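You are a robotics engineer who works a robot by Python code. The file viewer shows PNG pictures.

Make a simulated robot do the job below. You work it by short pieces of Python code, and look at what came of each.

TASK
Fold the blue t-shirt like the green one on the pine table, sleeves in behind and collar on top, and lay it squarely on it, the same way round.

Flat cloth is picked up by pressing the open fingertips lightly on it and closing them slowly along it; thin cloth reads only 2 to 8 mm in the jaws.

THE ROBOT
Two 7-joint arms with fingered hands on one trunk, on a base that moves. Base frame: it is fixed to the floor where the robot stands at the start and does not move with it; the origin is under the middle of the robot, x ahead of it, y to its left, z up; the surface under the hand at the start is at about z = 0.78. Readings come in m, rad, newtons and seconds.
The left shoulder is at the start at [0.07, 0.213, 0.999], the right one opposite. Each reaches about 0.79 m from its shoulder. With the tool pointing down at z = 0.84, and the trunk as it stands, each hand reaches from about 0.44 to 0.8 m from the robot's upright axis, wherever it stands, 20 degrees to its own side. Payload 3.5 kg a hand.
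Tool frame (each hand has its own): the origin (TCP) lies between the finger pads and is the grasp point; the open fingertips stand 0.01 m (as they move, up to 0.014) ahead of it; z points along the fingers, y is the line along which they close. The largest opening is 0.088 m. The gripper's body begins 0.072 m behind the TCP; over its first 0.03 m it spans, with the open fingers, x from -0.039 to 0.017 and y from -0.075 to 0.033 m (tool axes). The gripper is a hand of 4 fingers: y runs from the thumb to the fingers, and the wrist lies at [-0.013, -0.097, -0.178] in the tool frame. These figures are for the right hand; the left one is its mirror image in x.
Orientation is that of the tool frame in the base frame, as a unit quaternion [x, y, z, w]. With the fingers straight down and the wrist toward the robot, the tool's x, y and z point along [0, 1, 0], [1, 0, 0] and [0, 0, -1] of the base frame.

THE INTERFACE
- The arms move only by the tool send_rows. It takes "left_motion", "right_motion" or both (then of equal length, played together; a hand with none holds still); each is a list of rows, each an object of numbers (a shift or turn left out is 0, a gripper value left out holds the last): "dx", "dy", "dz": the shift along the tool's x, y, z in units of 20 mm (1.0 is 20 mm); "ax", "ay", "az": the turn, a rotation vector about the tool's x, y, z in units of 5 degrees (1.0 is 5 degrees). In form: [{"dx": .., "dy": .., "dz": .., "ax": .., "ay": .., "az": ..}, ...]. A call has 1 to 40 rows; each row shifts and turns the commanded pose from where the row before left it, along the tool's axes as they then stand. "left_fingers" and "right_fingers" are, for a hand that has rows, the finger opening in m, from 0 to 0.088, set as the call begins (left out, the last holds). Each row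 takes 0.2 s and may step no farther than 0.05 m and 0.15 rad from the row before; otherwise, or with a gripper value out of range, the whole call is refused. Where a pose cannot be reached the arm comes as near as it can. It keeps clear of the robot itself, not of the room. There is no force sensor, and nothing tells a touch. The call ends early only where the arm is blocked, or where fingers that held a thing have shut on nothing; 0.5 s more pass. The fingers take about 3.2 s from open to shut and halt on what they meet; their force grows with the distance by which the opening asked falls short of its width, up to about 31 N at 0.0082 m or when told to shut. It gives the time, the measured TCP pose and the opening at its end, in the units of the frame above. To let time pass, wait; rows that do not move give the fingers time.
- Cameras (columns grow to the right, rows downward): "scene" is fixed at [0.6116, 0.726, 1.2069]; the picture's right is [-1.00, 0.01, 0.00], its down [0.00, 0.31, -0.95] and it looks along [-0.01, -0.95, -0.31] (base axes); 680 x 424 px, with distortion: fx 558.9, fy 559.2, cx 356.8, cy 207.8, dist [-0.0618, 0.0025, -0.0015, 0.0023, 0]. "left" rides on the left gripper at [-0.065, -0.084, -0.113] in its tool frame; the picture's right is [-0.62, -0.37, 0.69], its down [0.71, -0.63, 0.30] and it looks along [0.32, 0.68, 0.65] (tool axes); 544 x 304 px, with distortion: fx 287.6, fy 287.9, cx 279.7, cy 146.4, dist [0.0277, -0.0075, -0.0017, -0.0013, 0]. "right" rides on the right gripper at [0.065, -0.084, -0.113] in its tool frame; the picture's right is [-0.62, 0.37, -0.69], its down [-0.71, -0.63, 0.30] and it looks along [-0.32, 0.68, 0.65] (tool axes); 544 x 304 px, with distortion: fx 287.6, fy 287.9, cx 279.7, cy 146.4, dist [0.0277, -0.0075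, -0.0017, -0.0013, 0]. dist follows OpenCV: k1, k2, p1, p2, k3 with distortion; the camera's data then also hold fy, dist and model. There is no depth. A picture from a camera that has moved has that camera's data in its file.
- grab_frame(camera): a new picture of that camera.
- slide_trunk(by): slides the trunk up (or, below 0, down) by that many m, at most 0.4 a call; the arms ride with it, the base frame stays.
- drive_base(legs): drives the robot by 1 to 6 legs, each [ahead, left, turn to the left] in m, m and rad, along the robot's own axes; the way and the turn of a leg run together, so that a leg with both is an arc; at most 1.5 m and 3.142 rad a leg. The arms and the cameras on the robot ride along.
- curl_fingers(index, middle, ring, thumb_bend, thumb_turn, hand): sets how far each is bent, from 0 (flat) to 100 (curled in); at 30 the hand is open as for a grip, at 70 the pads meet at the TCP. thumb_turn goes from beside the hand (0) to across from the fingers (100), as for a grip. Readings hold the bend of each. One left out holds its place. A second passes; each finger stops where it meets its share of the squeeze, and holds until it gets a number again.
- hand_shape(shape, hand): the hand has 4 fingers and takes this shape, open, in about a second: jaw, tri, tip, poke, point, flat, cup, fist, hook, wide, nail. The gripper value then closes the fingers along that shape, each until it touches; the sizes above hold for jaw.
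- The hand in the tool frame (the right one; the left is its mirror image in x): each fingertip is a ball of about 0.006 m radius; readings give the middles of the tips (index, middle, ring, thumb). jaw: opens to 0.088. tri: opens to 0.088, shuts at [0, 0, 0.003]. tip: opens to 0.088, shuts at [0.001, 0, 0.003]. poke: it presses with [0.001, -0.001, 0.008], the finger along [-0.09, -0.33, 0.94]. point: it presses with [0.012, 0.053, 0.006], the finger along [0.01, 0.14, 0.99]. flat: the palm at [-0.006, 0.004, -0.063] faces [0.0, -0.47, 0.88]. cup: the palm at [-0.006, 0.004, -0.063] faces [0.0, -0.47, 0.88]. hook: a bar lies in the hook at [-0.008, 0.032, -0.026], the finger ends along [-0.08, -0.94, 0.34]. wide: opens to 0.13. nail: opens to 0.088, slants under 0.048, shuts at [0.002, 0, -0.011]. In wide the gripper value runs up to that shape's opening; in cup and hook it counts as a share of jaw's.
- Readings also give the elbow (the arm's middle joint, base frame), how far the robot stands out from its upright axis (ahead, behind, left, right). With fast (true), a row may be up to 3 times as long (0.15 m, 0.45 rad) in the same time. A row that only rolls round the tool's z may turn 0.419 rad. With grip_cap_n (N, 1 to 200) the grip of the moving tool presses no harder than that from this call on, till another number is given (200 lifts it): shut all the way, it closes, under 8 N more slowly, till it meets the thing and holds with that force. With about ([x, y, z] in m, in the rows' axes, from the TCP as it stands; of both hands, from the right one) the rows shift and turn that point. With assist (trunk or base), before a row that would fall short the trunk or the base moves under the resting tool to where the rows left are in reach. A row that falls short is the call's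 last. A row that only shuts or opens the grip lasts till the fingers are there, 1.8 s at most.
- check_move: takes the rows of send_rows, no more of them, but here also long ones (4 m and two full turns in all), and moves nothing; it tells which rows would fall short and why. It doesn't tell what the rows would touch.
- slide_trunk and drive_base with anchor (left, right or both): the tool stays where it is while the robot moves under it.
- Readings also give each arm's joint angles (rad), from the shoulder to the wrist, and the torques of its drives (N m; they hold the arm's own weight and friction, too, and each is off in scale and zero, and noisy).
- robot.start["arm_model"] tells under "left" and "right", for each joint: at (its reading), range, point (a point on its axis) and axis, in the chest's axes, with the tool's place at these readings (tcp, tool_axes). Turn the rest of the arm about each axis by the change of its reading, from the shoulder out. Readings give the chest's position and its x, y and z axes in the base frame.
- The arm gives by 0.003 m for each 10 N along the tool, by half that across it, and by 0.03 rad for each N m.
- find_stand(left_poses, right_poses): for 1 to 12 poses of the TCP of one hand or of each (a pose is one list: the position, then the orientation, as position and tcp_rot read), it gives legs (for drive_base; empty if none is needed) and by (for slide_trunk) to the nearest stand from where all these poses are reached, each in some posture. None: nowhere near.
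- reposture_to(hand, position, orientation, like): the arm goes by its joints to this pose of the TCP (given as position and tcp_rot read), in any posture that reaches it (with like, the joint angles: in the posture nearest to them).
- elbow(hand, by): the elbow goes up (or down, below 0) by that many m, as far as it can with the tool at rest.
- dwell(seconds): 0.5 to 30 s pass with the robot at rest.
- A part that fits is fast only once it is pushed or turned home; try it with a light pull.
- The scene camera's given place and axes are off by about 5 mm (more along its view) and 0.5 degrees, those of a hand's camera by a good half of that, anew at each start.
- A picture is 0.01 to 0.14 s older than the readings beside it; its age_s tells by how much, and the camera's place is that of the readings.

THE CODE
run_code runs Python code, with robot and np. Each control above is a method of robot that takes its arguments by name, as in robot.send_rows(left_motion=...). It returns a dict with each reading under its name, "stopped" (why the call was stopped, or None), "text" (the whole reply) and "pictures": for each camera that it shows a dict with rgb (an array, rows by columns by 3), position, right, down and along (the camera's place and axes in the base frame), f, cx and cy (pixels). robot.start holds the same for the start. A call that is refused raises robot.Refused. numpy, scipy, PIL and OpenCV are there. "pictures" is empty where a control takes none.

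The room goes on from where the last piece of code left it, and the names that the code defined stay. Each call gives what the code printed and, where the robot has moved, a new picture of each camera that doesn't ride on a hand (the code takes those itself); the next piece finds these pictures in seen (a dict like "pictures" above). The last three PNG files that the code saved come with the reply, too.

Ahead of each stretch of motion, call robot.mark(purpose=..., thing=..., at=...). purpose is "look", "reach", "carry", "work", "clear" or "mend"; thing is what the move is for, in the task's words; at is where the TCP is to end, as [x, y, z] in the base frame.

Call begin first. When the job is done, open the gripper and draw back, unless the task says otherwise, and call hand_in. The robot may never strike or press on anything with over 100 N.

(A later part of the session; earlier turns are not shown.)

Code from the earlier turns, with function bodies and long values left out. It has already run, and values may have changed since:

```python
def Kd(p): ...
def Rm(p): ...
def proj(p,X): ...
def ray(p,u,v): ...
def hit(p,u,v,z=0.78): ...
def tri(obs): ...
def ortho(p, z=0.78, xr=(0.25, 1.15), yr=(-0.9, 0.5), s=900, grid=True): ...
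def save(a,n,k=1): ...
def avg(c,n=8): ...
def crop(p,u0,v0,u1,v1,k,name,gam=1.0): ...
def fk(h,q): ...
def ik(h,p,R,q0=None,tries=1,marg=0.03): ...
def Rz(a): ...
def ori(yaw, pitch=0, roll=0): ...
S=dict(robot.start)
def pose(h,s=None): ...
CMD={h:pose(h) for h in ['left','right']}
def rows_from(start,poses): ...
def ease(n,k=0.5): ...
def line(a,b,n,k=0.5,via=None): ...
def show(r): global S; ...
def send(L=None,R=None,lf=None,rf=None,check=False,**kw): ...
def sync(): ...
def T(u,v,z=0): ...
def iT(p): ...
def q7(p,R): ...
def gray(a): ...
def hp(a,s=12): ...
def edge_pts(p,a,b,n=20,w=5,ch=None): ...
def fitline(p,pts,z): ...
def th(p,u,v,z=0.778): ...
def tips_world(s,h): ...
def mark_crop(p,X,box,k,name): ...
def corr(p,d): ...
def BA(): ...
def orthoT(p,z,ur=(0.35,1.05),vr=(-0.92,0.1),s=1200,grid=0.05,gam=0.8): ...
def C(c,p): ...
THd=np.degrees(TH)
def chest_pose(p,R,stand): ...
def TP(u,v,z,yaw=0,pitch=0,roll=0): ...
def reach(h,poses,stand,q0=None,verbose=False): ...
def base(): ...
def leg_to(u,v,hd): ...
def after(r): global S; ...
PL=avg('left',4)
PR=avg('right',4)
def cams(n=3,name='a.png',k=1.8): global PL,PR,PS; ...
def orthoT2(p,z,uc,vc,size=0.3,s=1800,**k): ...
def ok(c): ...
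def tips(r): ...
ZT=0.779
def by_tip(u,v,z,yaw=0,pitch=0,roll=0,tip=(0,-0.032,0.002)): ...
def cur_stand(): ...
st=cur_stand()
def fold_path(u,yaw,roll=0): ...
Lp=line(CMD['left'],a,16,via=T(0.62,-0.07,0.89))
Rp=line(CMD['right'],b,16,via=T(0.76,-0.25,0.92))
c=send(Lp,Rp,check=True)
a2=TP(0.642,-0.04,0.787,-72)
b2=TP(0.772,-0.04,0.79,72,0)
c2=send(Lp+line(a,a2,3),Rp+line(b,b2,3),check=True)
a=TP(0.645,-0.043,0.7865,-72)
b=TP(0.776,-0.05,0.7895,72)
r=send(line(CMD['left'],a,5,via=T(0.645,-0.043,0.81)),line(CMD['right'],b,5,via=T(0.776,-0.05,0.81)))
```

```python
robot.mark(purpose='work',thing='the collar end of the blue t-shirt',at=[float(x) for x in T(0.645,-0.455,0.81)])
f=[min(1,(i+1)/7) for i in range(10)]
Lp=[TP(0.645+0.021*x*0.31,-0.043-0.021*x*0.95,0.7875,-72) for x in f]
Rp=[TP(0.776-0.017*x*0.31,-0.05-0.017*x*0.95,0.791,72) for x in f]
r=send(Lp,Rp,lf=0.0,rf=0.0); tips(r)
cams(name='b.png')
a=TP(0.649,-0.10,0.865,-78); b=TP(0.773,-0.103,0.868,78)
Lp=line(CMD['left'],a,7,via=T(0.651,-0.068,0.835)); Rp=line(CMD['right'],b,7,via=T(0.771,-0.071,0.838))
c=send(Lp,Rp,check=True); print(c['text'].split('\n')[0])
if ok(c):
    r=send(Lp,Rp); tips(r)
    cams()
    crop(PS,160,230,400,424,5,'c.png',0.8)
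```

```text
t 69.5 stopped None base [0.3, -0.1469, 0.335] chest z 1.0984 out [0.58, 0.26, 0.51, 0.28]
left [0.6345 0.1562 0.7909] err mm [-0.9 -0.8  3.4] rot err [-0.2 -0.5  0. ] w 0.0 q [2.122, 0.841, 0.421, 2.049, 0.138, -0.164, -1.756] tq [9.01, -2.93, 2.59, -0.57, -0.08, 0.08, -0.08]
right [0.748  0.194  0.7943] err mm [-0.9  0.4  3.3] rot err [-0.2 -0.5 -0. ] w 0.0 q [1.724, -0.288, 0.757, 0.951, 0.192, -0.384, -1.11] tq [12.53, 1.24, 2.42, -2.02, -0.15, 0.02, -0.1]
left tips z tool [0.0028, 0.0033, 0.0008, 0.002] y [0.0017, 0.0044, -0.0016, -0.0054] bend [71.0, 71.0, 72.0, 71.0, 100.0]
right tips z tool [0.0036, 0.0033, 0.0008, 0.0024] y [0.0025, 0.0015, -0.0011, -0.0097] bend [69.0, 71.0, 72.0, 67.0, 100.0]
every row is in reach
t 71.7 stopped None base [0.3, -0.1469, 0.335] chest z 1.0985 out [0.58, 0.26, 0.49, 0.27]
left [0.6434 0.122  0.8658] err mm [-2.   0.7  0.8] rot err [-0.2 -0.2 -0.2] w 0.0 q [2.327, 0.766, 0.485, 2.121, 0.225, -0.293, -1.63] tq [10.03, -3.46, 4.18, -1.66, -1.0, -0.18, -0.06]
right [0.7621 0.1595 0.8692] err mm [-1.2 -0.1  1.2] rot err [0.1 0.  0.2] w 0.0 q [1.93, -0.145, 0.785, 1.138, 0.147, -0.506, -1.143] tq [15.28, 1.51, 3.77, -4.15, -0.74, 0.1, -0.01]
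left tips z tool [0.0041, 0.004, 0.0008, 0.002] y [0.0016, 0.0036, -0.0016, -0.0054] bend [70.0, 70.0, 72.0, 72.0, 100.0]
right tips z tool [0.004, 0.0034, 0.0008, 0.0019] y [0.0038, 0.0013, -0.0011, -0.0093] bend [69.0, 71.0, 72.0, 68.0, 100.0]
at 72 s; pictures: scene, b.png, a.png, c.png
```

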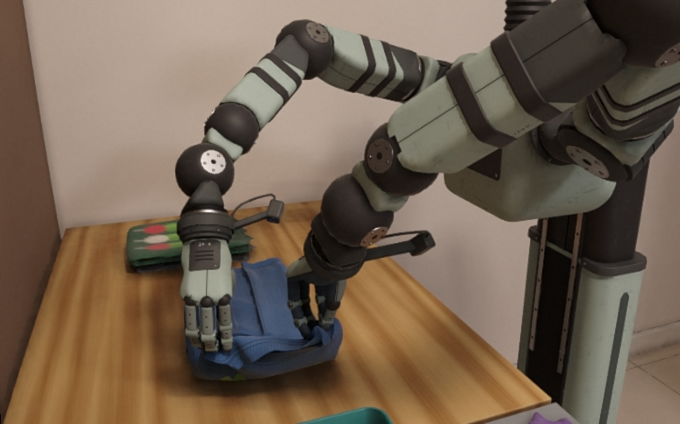

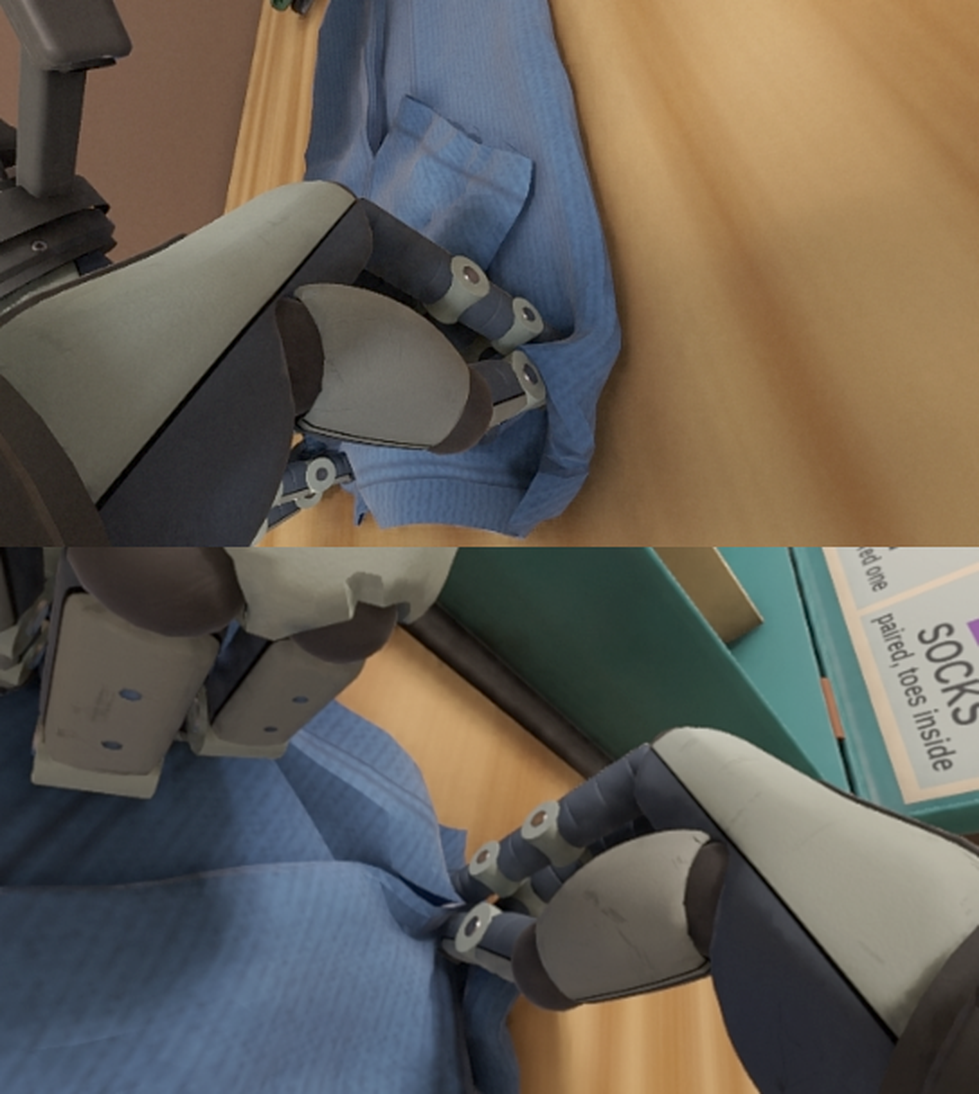

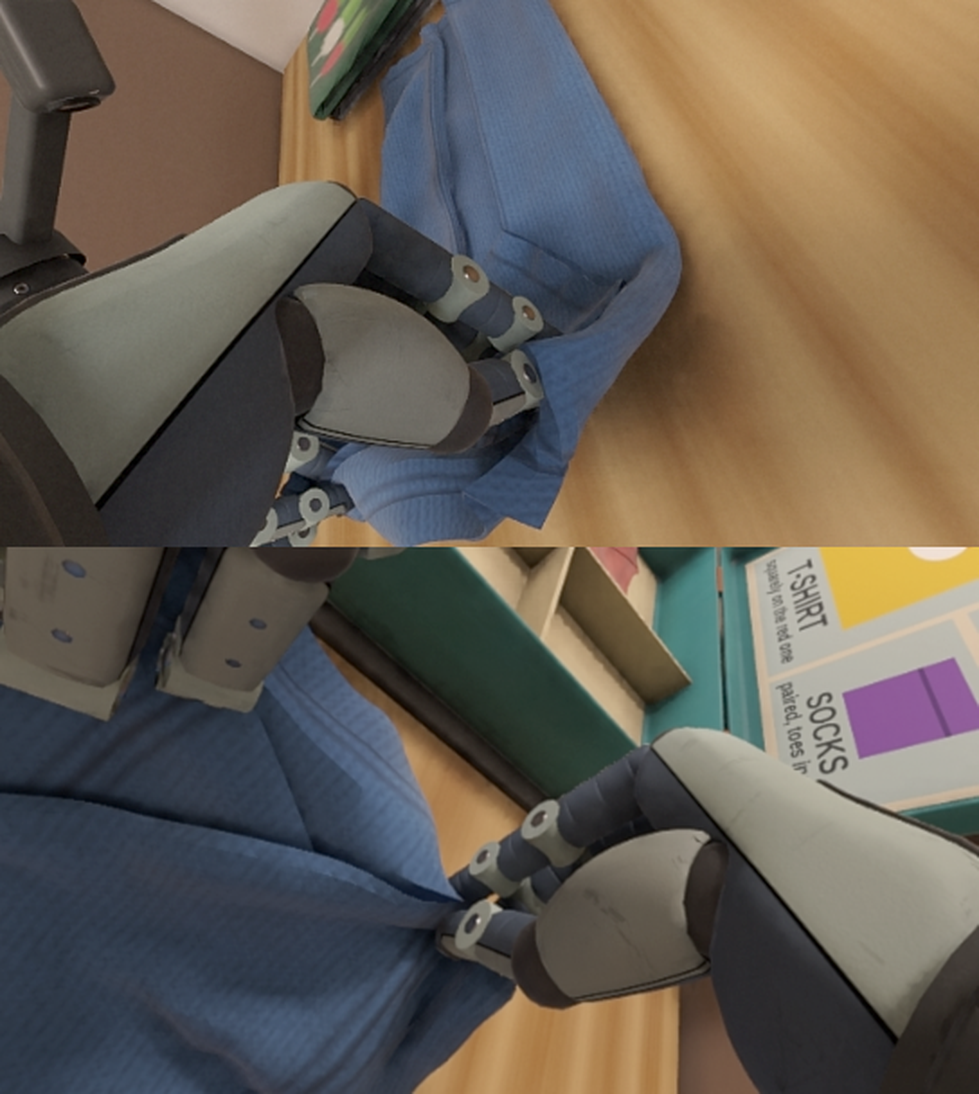

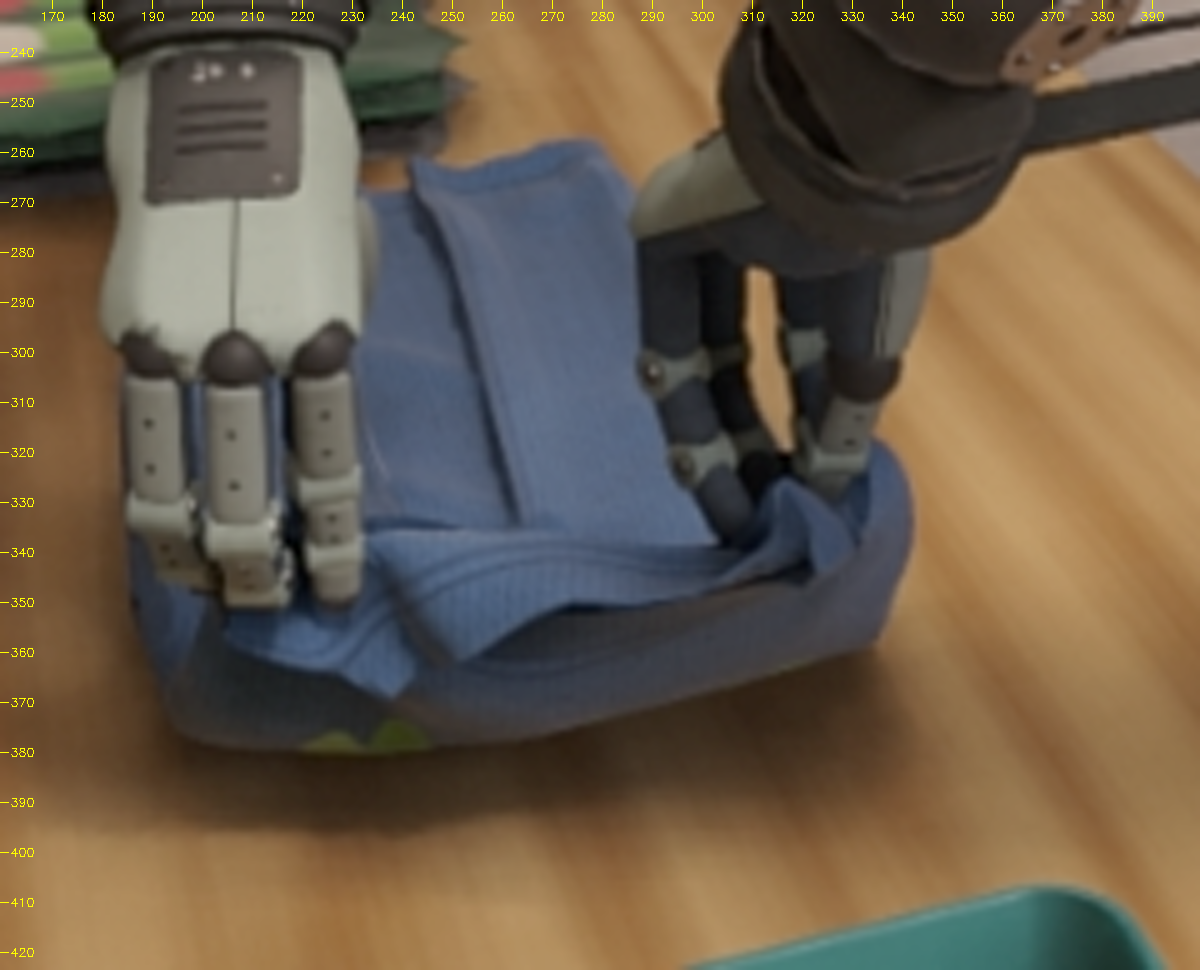

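```python
def arc(u0,u1,yaw0,yaw1,dz,n):
    from scipy.interpolate import CubicSpline
    pts=np.array([(-0.101,0.865),(-0.17,0.918),(-0.26,0.938),(-0.35,0.912),(-0.43,0.842)])
    d=np.r_[0,np.cumsum(np.linalg.norm(np.diff(pts,axis=0),axis=1))]; cs=CubicSpline(d/d[-1],pts)
    return [TP(u0+(u1-u0)*t,cs(t)[0],cs(t)[1]+dz,yaw0+(yaw1-yaw0)*t) for t in ease(n,0.6)]
Lp=arc(0.649,0.644,-78,-88,0,18); Rp=arc(0.773,0.769,78,88,0.003,18)
c=send(Lp,Rp,check=True); print(c['text'].split('\n')[0])
if ok(c):
    r=send(Lp,Rp); tips(r)
    cams()
    crop(PS,140,200,380,400,5,'c.png',0.8)
    save(orthoT(PS,ZT+0.012,(0.5,0.95),(-0.6,-0.1),1800),'b.png')
```

```text
every row is in reach
t 76.7 stopped None base [0.3, -0.1469, 0.335] chest z 1.0989 out [0.59, 0.26, 0.27, 0.42]
left [ 0.7488 -0.1917  0.8436] err mm [-1.5 -0.   1.6] rot err [-0.  -0.4 -0.3] w 0.0 q [1.983, -0.183, 0.906, 1.527, 0.19, -0.22, -1.155] tq [12.49, 2.28, 4.33, -3.05, -0.82, 0.02, -0.04]
right [ 0.8667 -0.1497  0.8457] err mm [-1.5  0.5  0.7] rot err [ 0.1 -0.2 -0.2] w 0.0 q [2.066, 0.513, 0.398, 1.428, -0.065, -0.796, -1.717] tq [14.19, -2.22, 3.94, -3.24, -0.61, 0.09, 0.02]
left tips z tool [0.0041, 0.0039, 0.0008, 0.002] y [0.0016, 0.005, -0.0016, -0.0054] bend [70.0, 70.0, 72.0, 72.0, 100.0]
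right tips z tool [0.004, 0.0034, 0.0008, 0.0011] y [0.0038, 0.0013, -0.0011, -0.0092] bend [69.0, 71.0, 72.0, 68.0, 100.0]
at 81 s; pictures: scene, a.png, c.png, b.png
```

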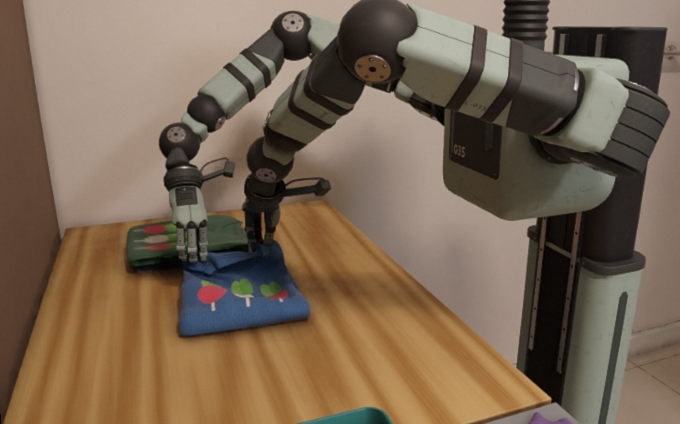

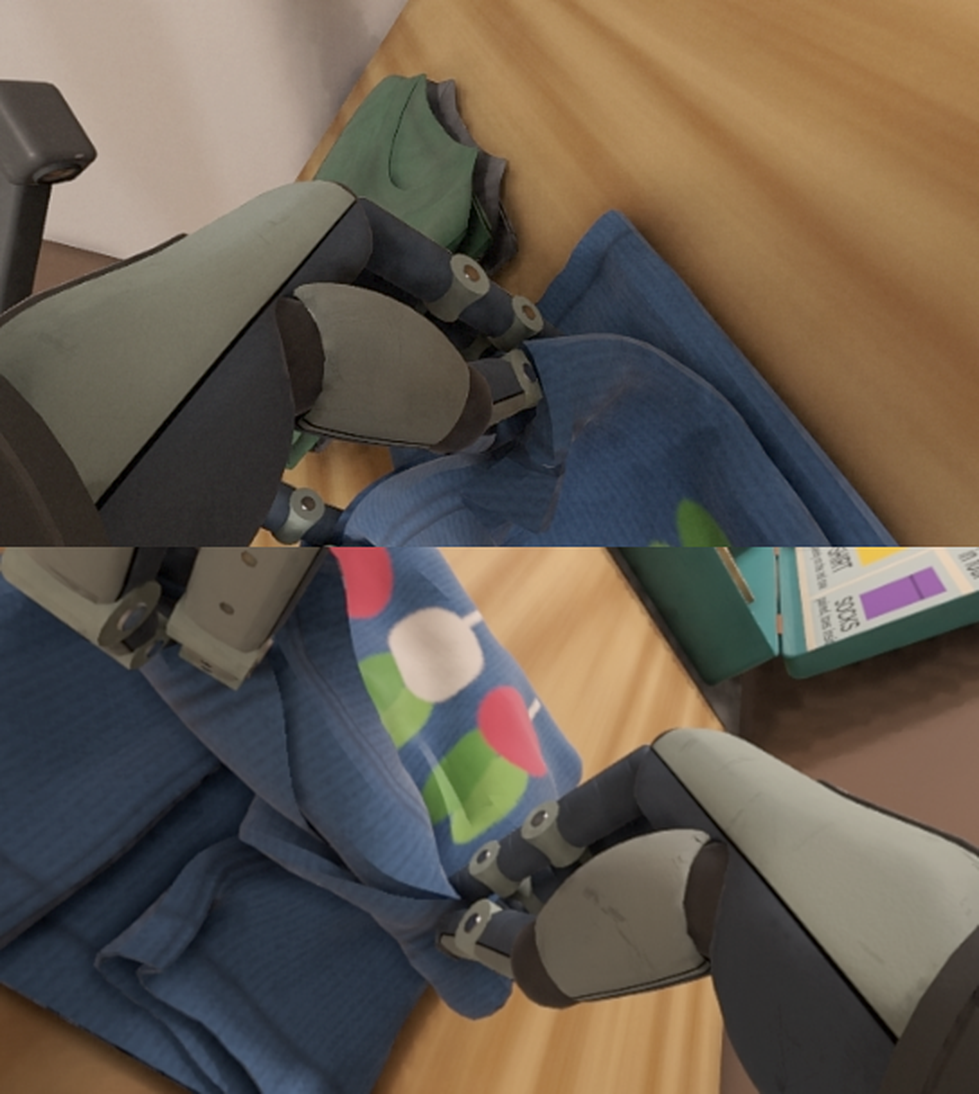

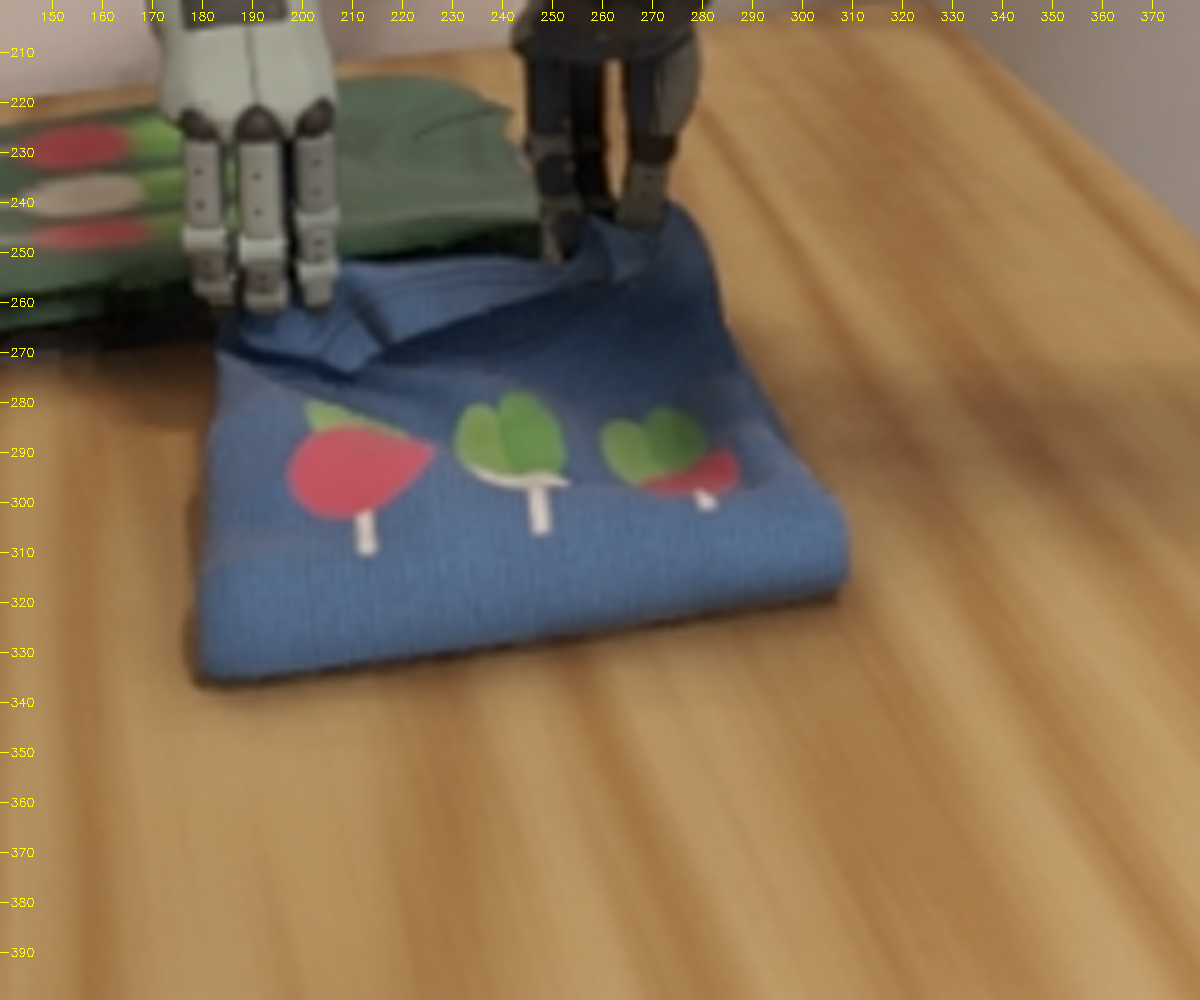

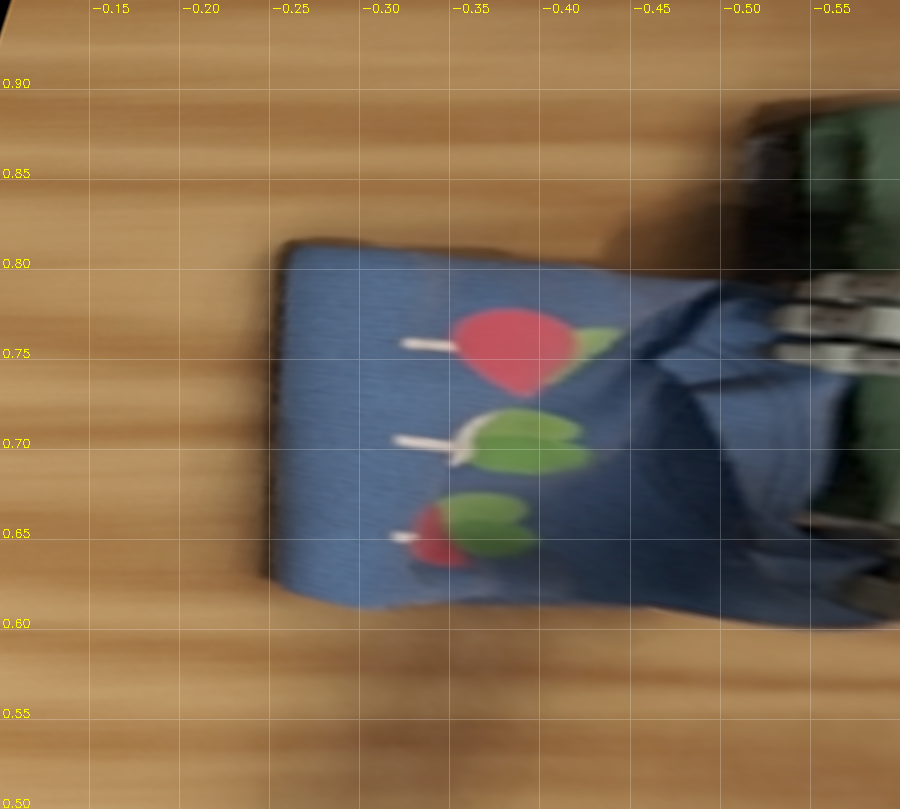

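```python
a=TP(0.645,-0.452,0.818,-90,0); b=TP(0.771,-0.452,0.821,90,0)
Lp=line(CMD['left'],a,5,via=T(0.645,-0.447,0.835)); Rp=line(CMD['right'],b,5,via=T(0.77,-0.447,0.838))
a2=TP(0.647,-0.428,0.824,-90,12); b2=TP(0.769,-0.428,0.827,90,-12)
c=send(Lp+line(a,a2,10),Rp+line(b,b2,10),check=True); print(c['text'].split('\n')[0])
if ok(c):
    r=send(Lp,Rp)
    r=send(line(a,a2,11),line(b,b2,11),lf=0.07,rf=0.07); tips(r)
    print(np.array([iT(x) for x in tips_world(S,'left')]).round(3),np.array([iT(x) for x in tips_world(S,'right')]).round(3))
    cams()
    crop(PS,160,220,330,350,7,'c.png',0.7)
    save(np.hstack([orthoT2(PL,ZT+.028,0.70,-0.42,0.3,1900),orthoT2(PR,ZT+.028,0.70,-0.42,0.3,1900)]),'b.png')
```

```text
every row is in reach
t 86.8 stopped None base [0.3, -0.1469, 0.335] chest z 1.099 out [0.6, 0.26, 0.28, 0.42]
left [ 0.7563 -0.2119  0.8195] err mm [-2.2  0.2  1.5] rot err [ 0.1 -0.1  0.2] w 0.0 q [1.906, -0.269, 0.878, 1.403, 0.176, -0.251, -1.178] tq [13.09, 2.99, 3.69, -3.04, -0.92, 0.04, -0.08]
right [ 0.8764 -0.1703  0.8223] err mm [-1.  -0.1  1.3] rot err [ 0.1  0.2 -0.2] w 0.0 q [1.993, 0.524, 0.374, 1.342, -0.106, -0.852, -1.773] tq [15.74, -2.41, 3.4, -2.81, -0.54, 0.04, -0.06]
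t 89.8 stopped None base [0.3, -0.1469, 0.335] chest z 1.0995 out [0.6, 0.26, 0.28, 0.38]
left [ 0.7505 -0.1889  0.825 ] err mm [-1.9 -0.1  1. ] rot err [-0.1 -0.2 -0. ] w 0.0707 q [1.836, -0.054, 0.873, 1.578, -0.005, -0.115, -1.335] tq [13.81, 0.9, 4.72, -1.85, -1.09, 0.04, -0.01]
right [ 0.8667 -0.1478  0.8275] err mm [-0.8  0.5  0.5] rot err [0.1 0.3 0. ] w 0.0694 q [2.073, 0.358, 0.363, 1.422, 0.072, -0.744, -1.742] tq [15.91, -0.87, 3.19, -2.96, -0.5, -0.05, -0.04]
left tips z tool [0.0042, 0.004, -0.0006, 0.0019] y [0.0412, 0.041, 0.0406, -0.0424] bend [38.0, 38.0, 38.0, 38.0, 98.0]
right tips z tool [0.0026, 0.0038, -0.0002, 0.0018] y [0.0413, 0.0407, 0.0411, -0.0423] bend [38.0, 38.0, 39.0, 39.0, 98.0]
[[ 0.641 -0.469  0.83 ]
 [ 0.654 -0.468  0.83 ]
 [ 0.669 -0.467  0.834]
 [ 0.645 -0.386  0.814]] [[ 0.764 -0.387  0.817]
 [ 0.776 -0.388  0.815]
 [ 0.791 -0.387  0.819]
 [ 0.769 -0.469  0.834]]
at 90 s; pictures: scene, a.png, c.png, b.png
```

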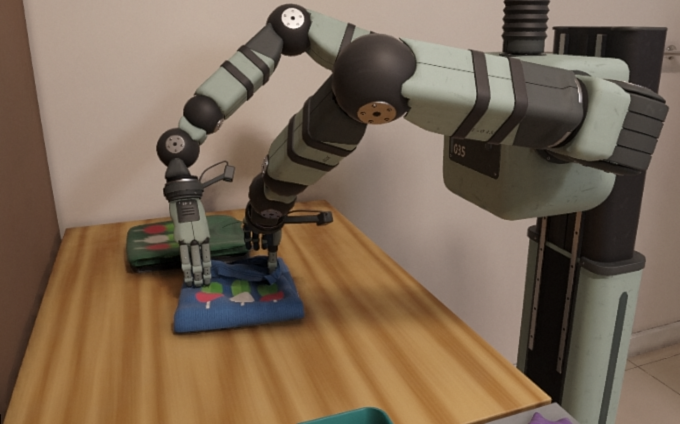

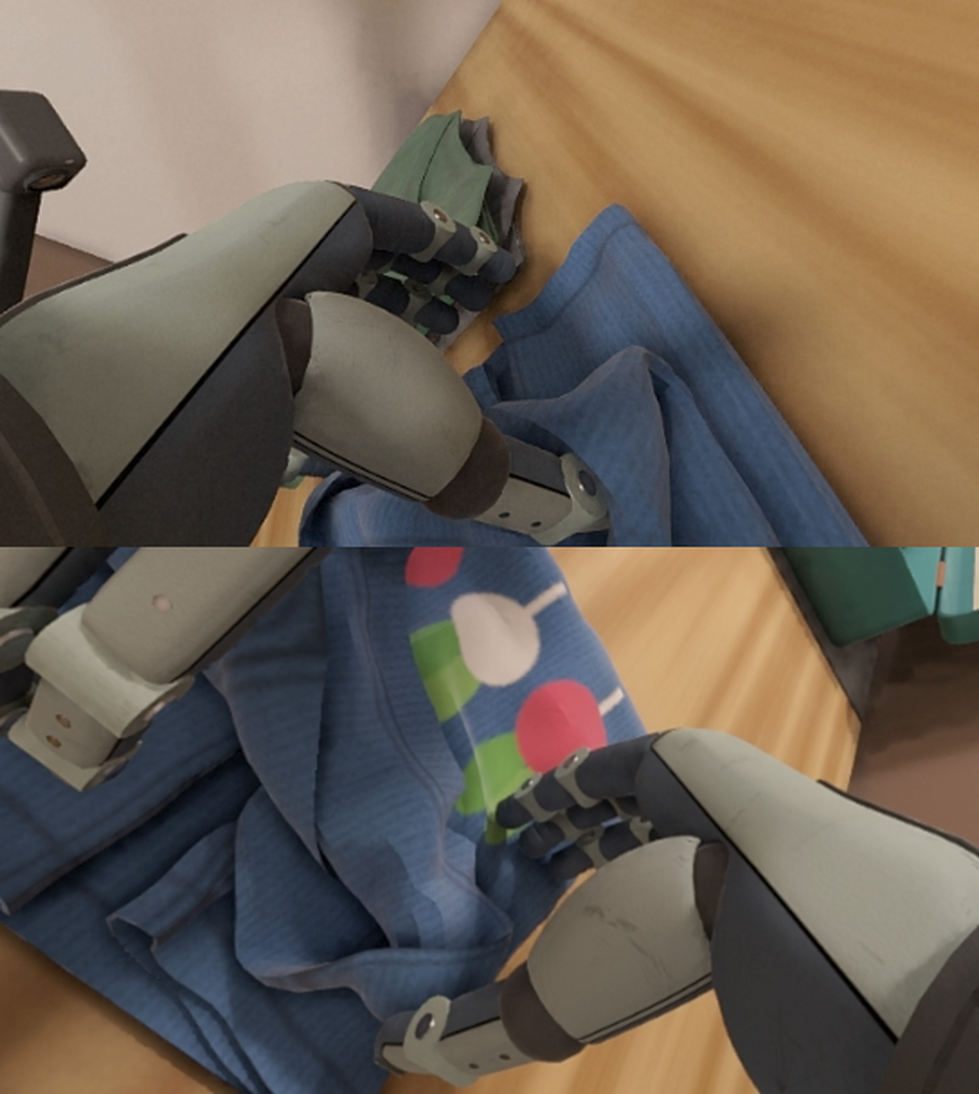

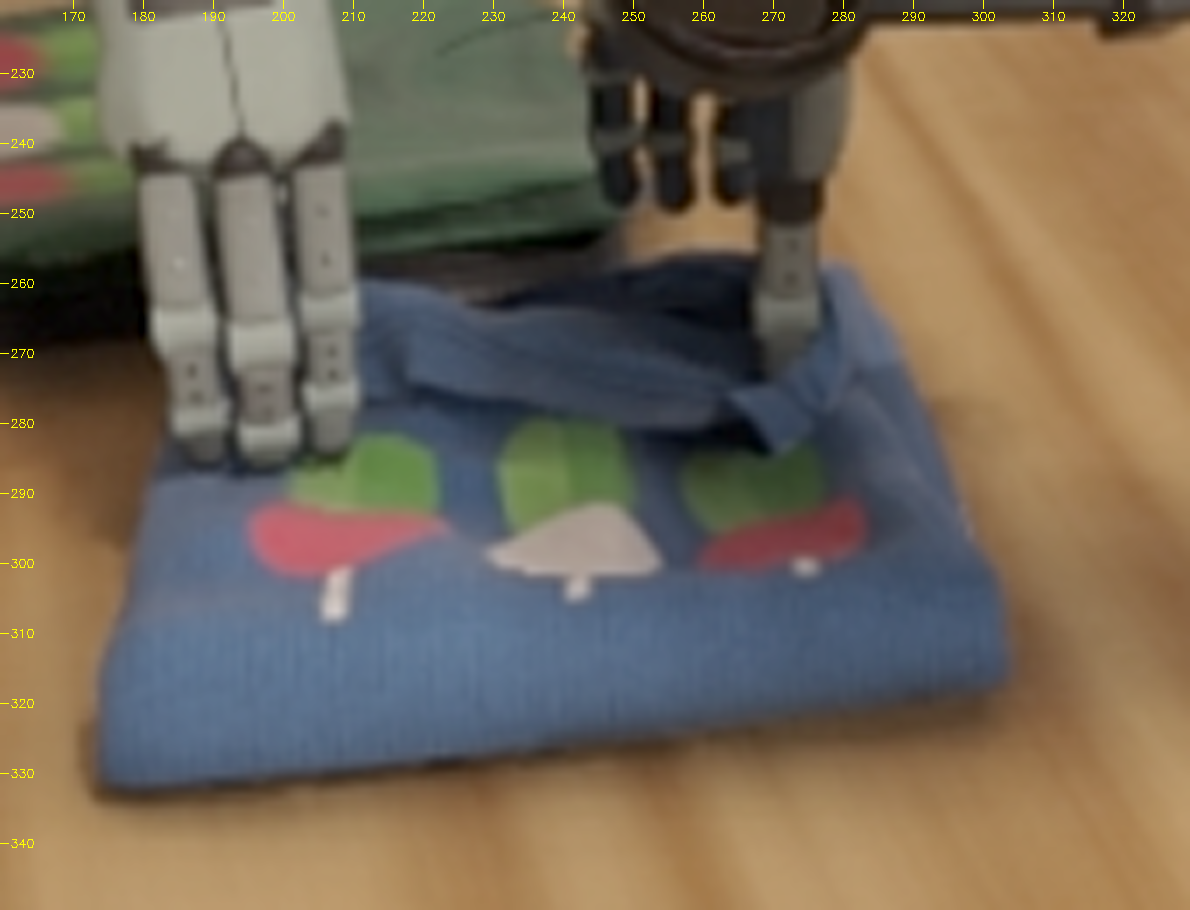

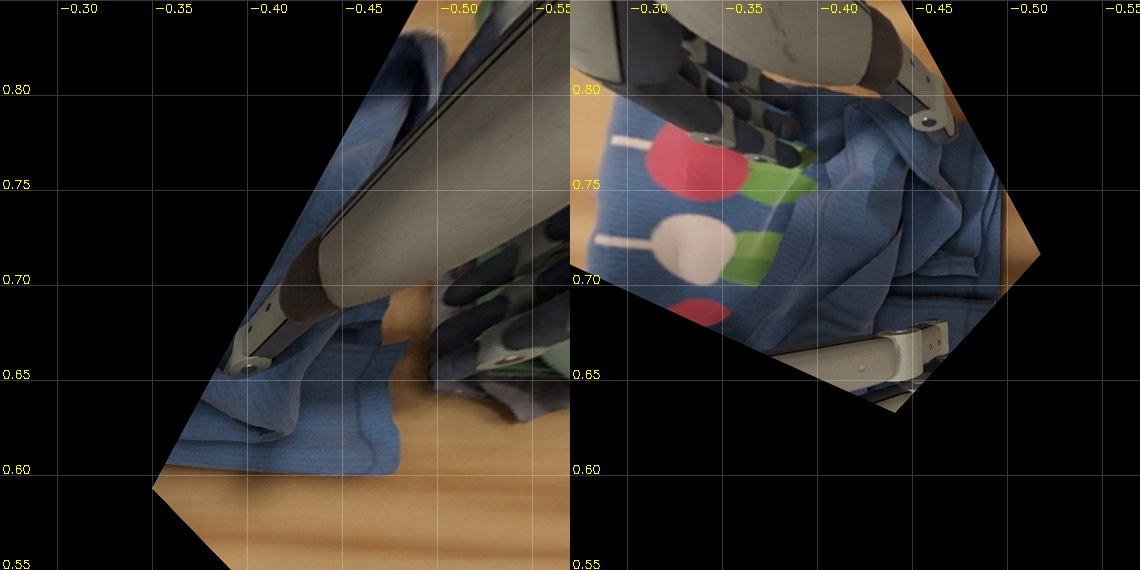

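```python
tl=(0,-0.042,0.002); tr_=(-0.002,0.041,0.003)
a1=by_tip(0.645,-0.405,0.806,-90,20,tip=tl); a2=by_tip(0.643,-0.50,0.801,-90,25,tip=tl)
b1=by_tip(0.765,-0.402,0.810,90,-20,tip=tr_); b2=by_tip(0.767,-0.50,0.806,90,-25,tip=tr_)
Lp=line(CMD['left'],a1,3,k=0.2)+line(a1,a2,9,k=0.1); Rp=line(CMD['right'],b1,3,k=0.2)+line(b1,b2,9,k=0.1)
c=send(Lp,Rp,check=True); print(c['text'].split('\n')[0])
if ok(c):
    r=send(Lp,Rp); tips(r)
    cams()
    crop(PS,160,220,330,350,7,'c.png',0.7)
```

```text
every row is in reach
t 92.9 stopped None base [0.3001, -0.1469, 0.335] chest z 1.0995 out [0.59, 0.26, 0.28, 0.37]
left [ 0.7825 -0.2933  0.8219] err mm [-2.4 -0.2  1.3] rot err [ 0.2  0.2 -0.1] w 0.0698 q [1.618, -0.262, 0.922, 1.237, -0.143, -0.115, -1.356] tq [13.8, 0.84, 5.01, -1.36, -1.42, 0.18, -0.07]
right [ 0.8984 -0.2517  0.8268] err mm [-1.2 -0.3  0.8] rot err [ 0.2 -0.1  0.1] w 0.0698 q [2.143, 0.335, 0.133, 1.414, 0.119, -0.757, -1.868] tq [15.36, -2.47, 1.98, -3.99, -0.14, -0.04, 0.02]
left tips z tool [0.0042, 0.004, -0.0006, 0.0025] y [0.0412, 0.041, 0.0406, -0.0419] bend [38.0, 38.0, 38.0, 39.0, 98.0]
right tips z tool [0.0026, 0.0038, -0.0002, 0.0018] y [0.0413, 0.0407, 0.0411, -0.0423] bend [38.0, 38.0, 39.0, 39.0, 98.0]
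at 93 s; pictures: scene, a.png, c.png
```

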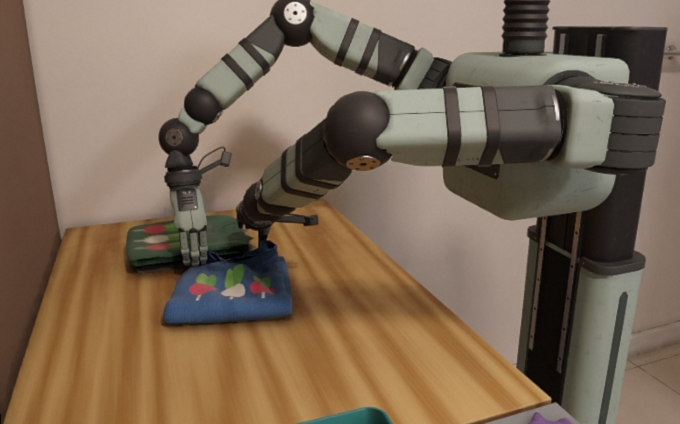

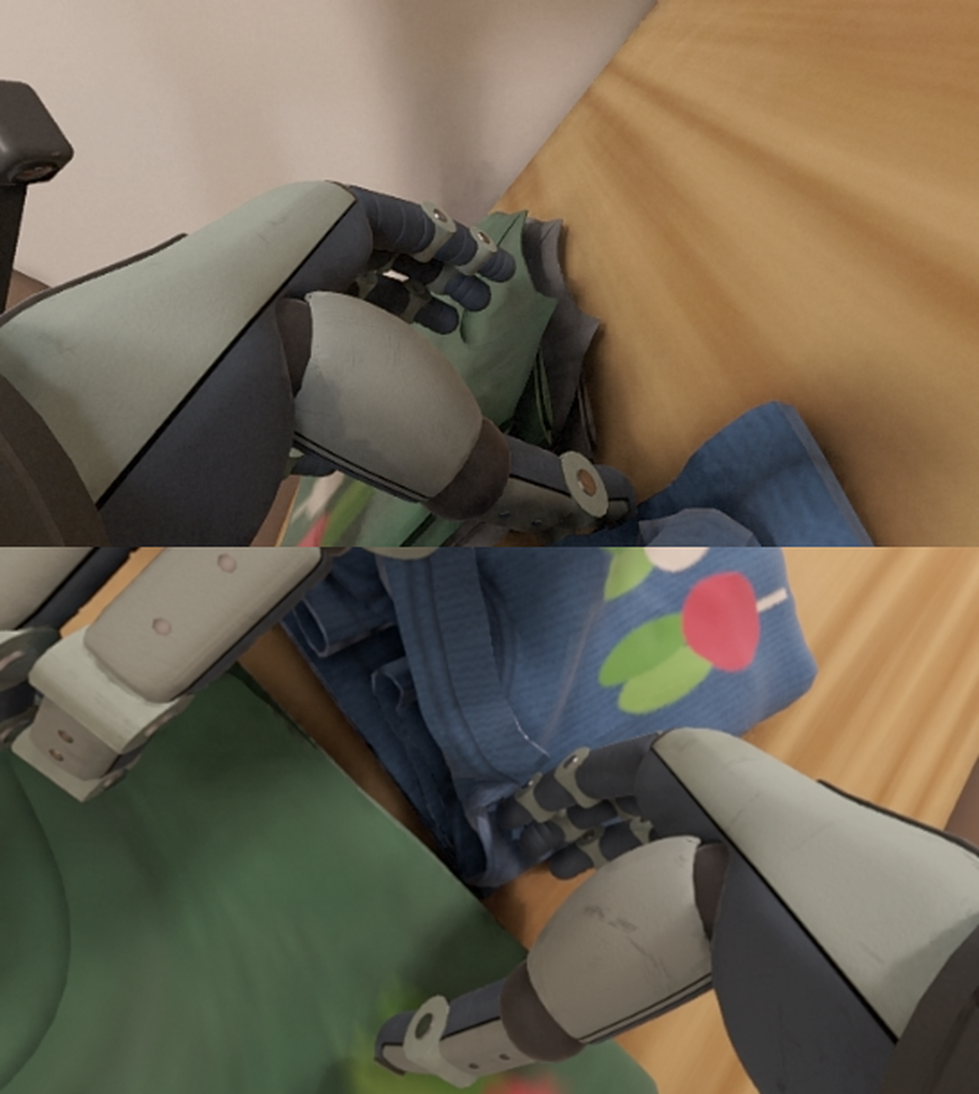

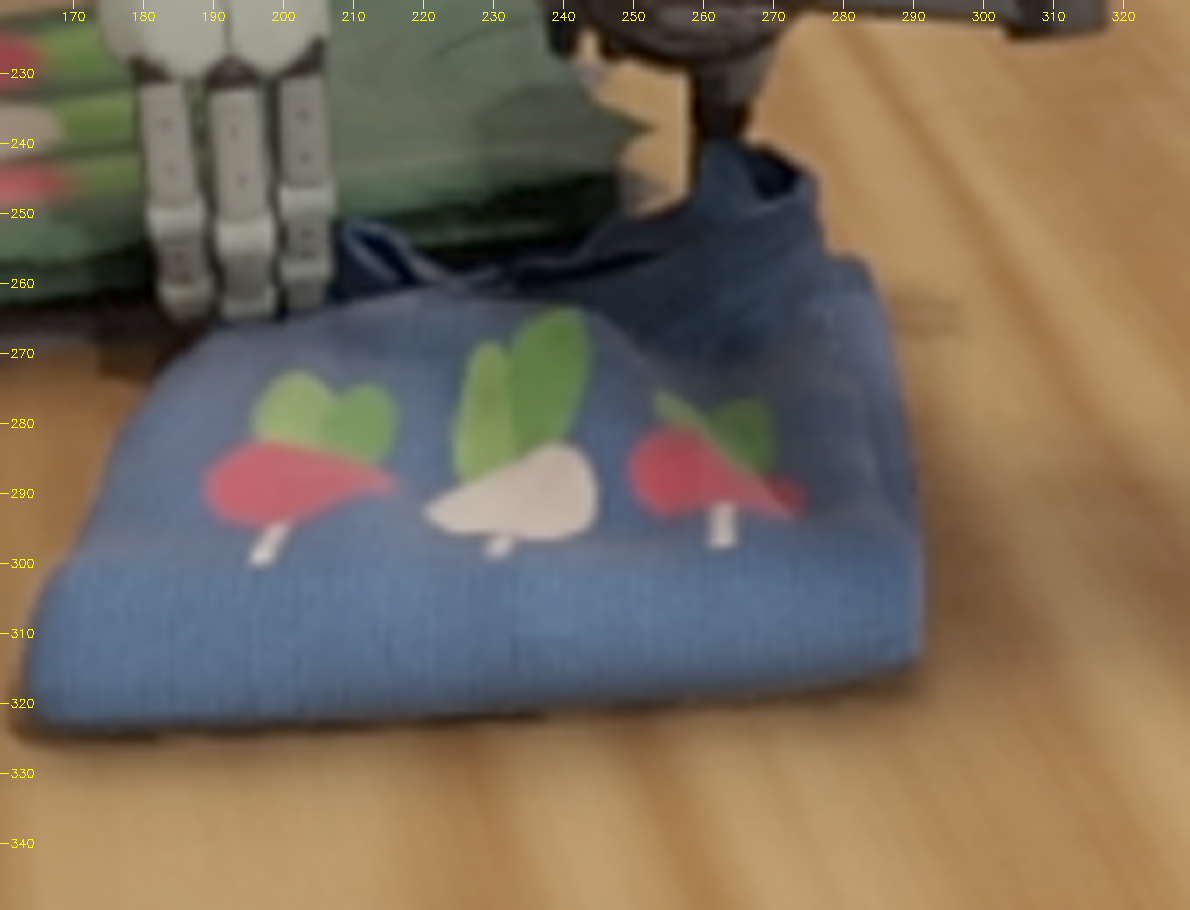

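```python
robot.mark(purpose='clear',thing='the blue t-shirt',at=[float(x) for x in T(0.62,-0.40,0.93)])
a=TP(0.62,-0.40,0.93,-70,0); b=TP(0.77,-0.53,0.94,75,-15)
Lp=line(CMD['left'],a,10,via=CMD['left'][0]+np.array([0,0,0.08])); Rp=line(CMD['right'],b,10,via=CMD['right'][0]+T(0,0.01,0.08))
c=send(Lp,Rp,check=True); print(c['text'].split('\n')[0])
if ok(c):
    r=send(Lp,Rp)
    cams()
    crop(PS,150,220,320,350,7,'c.png',0.7)
    save(np.hstack([orthoT2(PL,ZT+.02,0.72,-0.42,0.34,1700),orthoT2(PR,ZT+.02,0.72,-0.42,0.34,1700)]),'b.png')
```

```text
every row is in reach
t 95.7 stopped None base [0.3, -0.1469, 0.335] chest z 1.0992 out [0.59, 0.26, 0.27, 0.41]
left [ 0.7155 -0.1704  0.9309] err mm [-2.2  0.9  0.9] rot err [0.2 0.2 0. ] w 0.0698 q [2.19, -0.012, 1.143, 1.84, 0.489, -0.054, -0.787] tq [11.89, 2.79, 4.5, -3.07, -0.68, 0.19, 0.01]
right [ 0.9018 -0.2448  0.9406] err mm [-0.5 -0.7  0.6] rot err [0.1 0.  0.1] w 0.0698 q [2.386, 0.473, 0.201, 1.426, 0.162, -0.927, -1.641] tq [13.74, -4.13, 2.89, -3.99, -0.41, 0.01, -0.04]
at 96 s; pictures: scene, a.png, c.png, b.png
```

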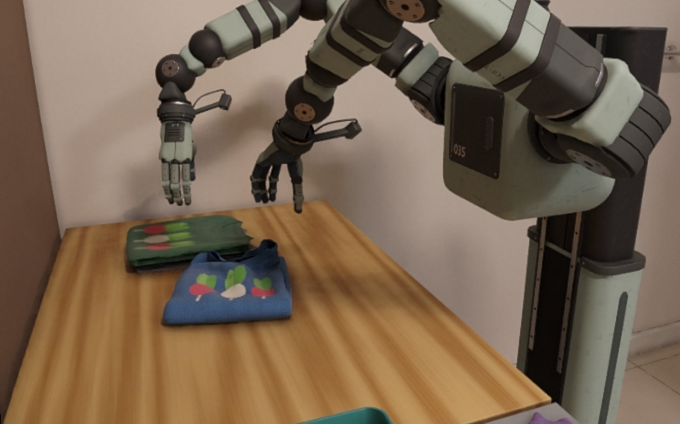

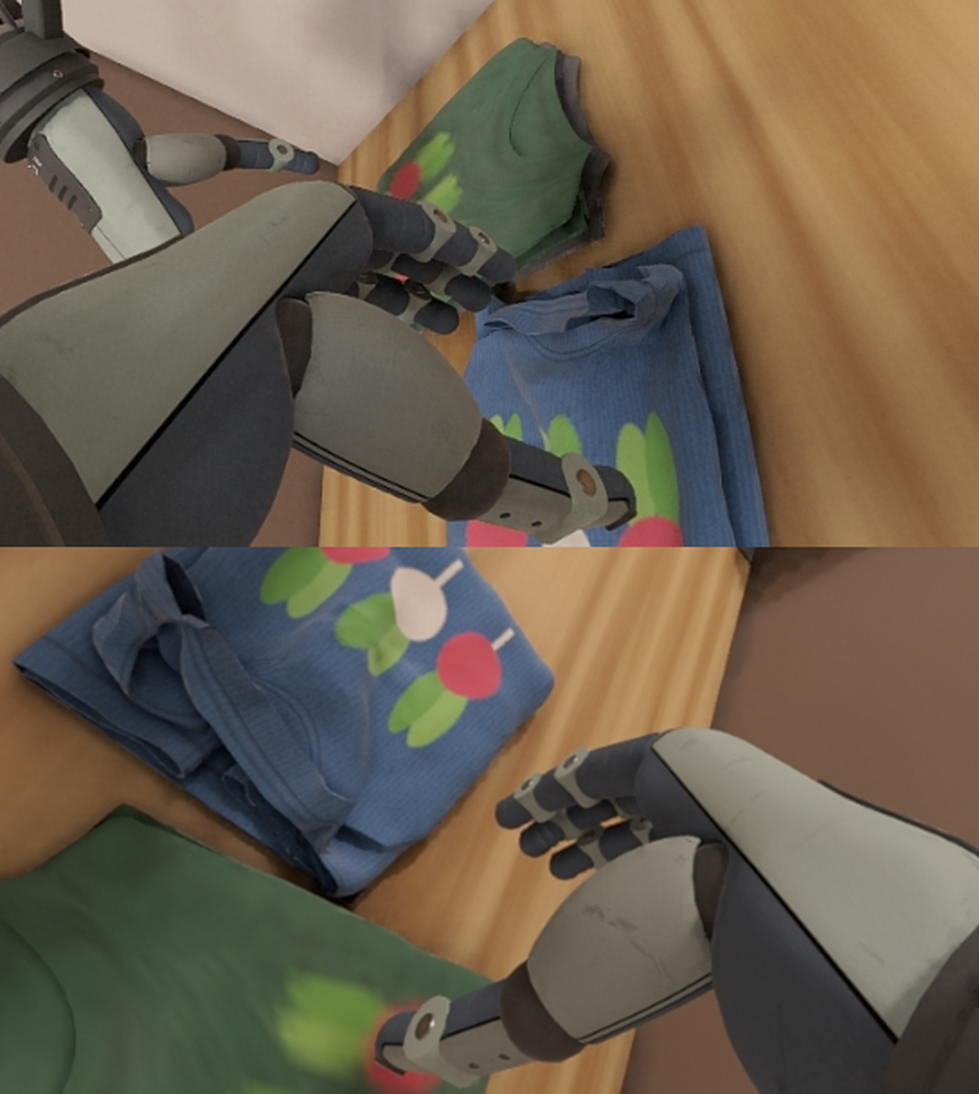

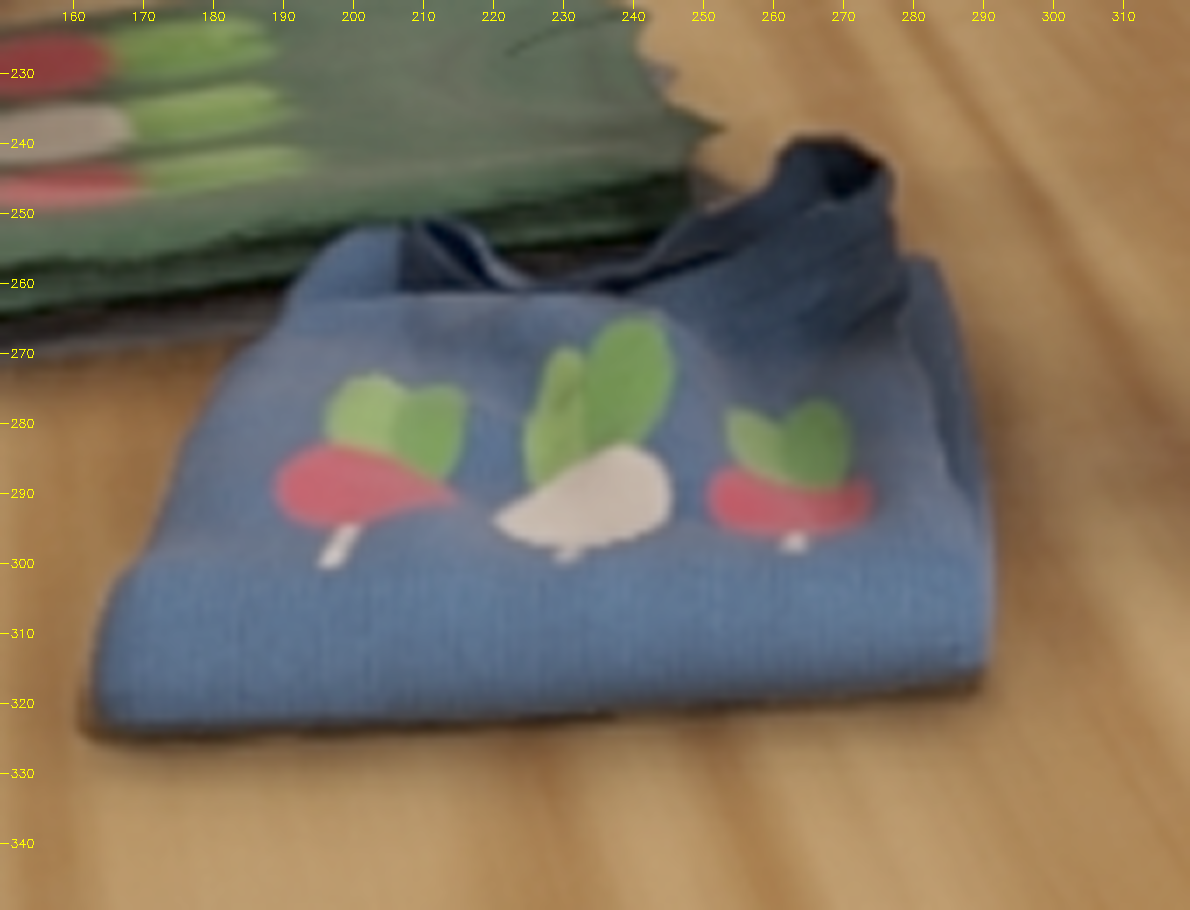

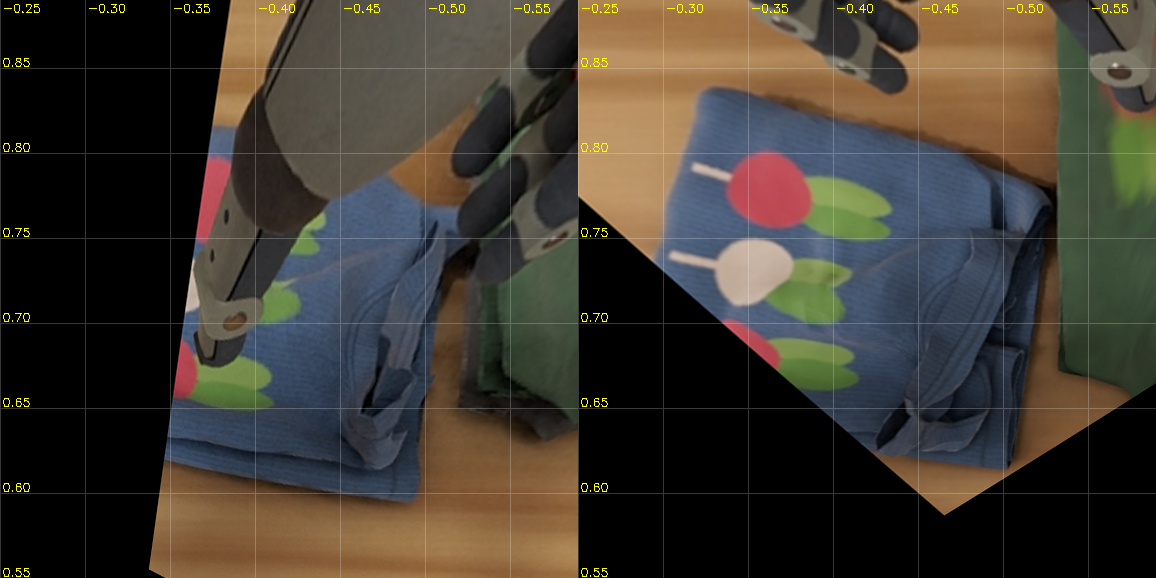

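```python
PL=C('left',avg('left',8));PR=C('right',avg('right',8))
crop(PR,0,0,240,210,5,'a.png',0.6)
crop(PL,250,110,430,260,6,'b.png',0.6)
```

```text
at 96 s; pictures: a.png, b.png
```

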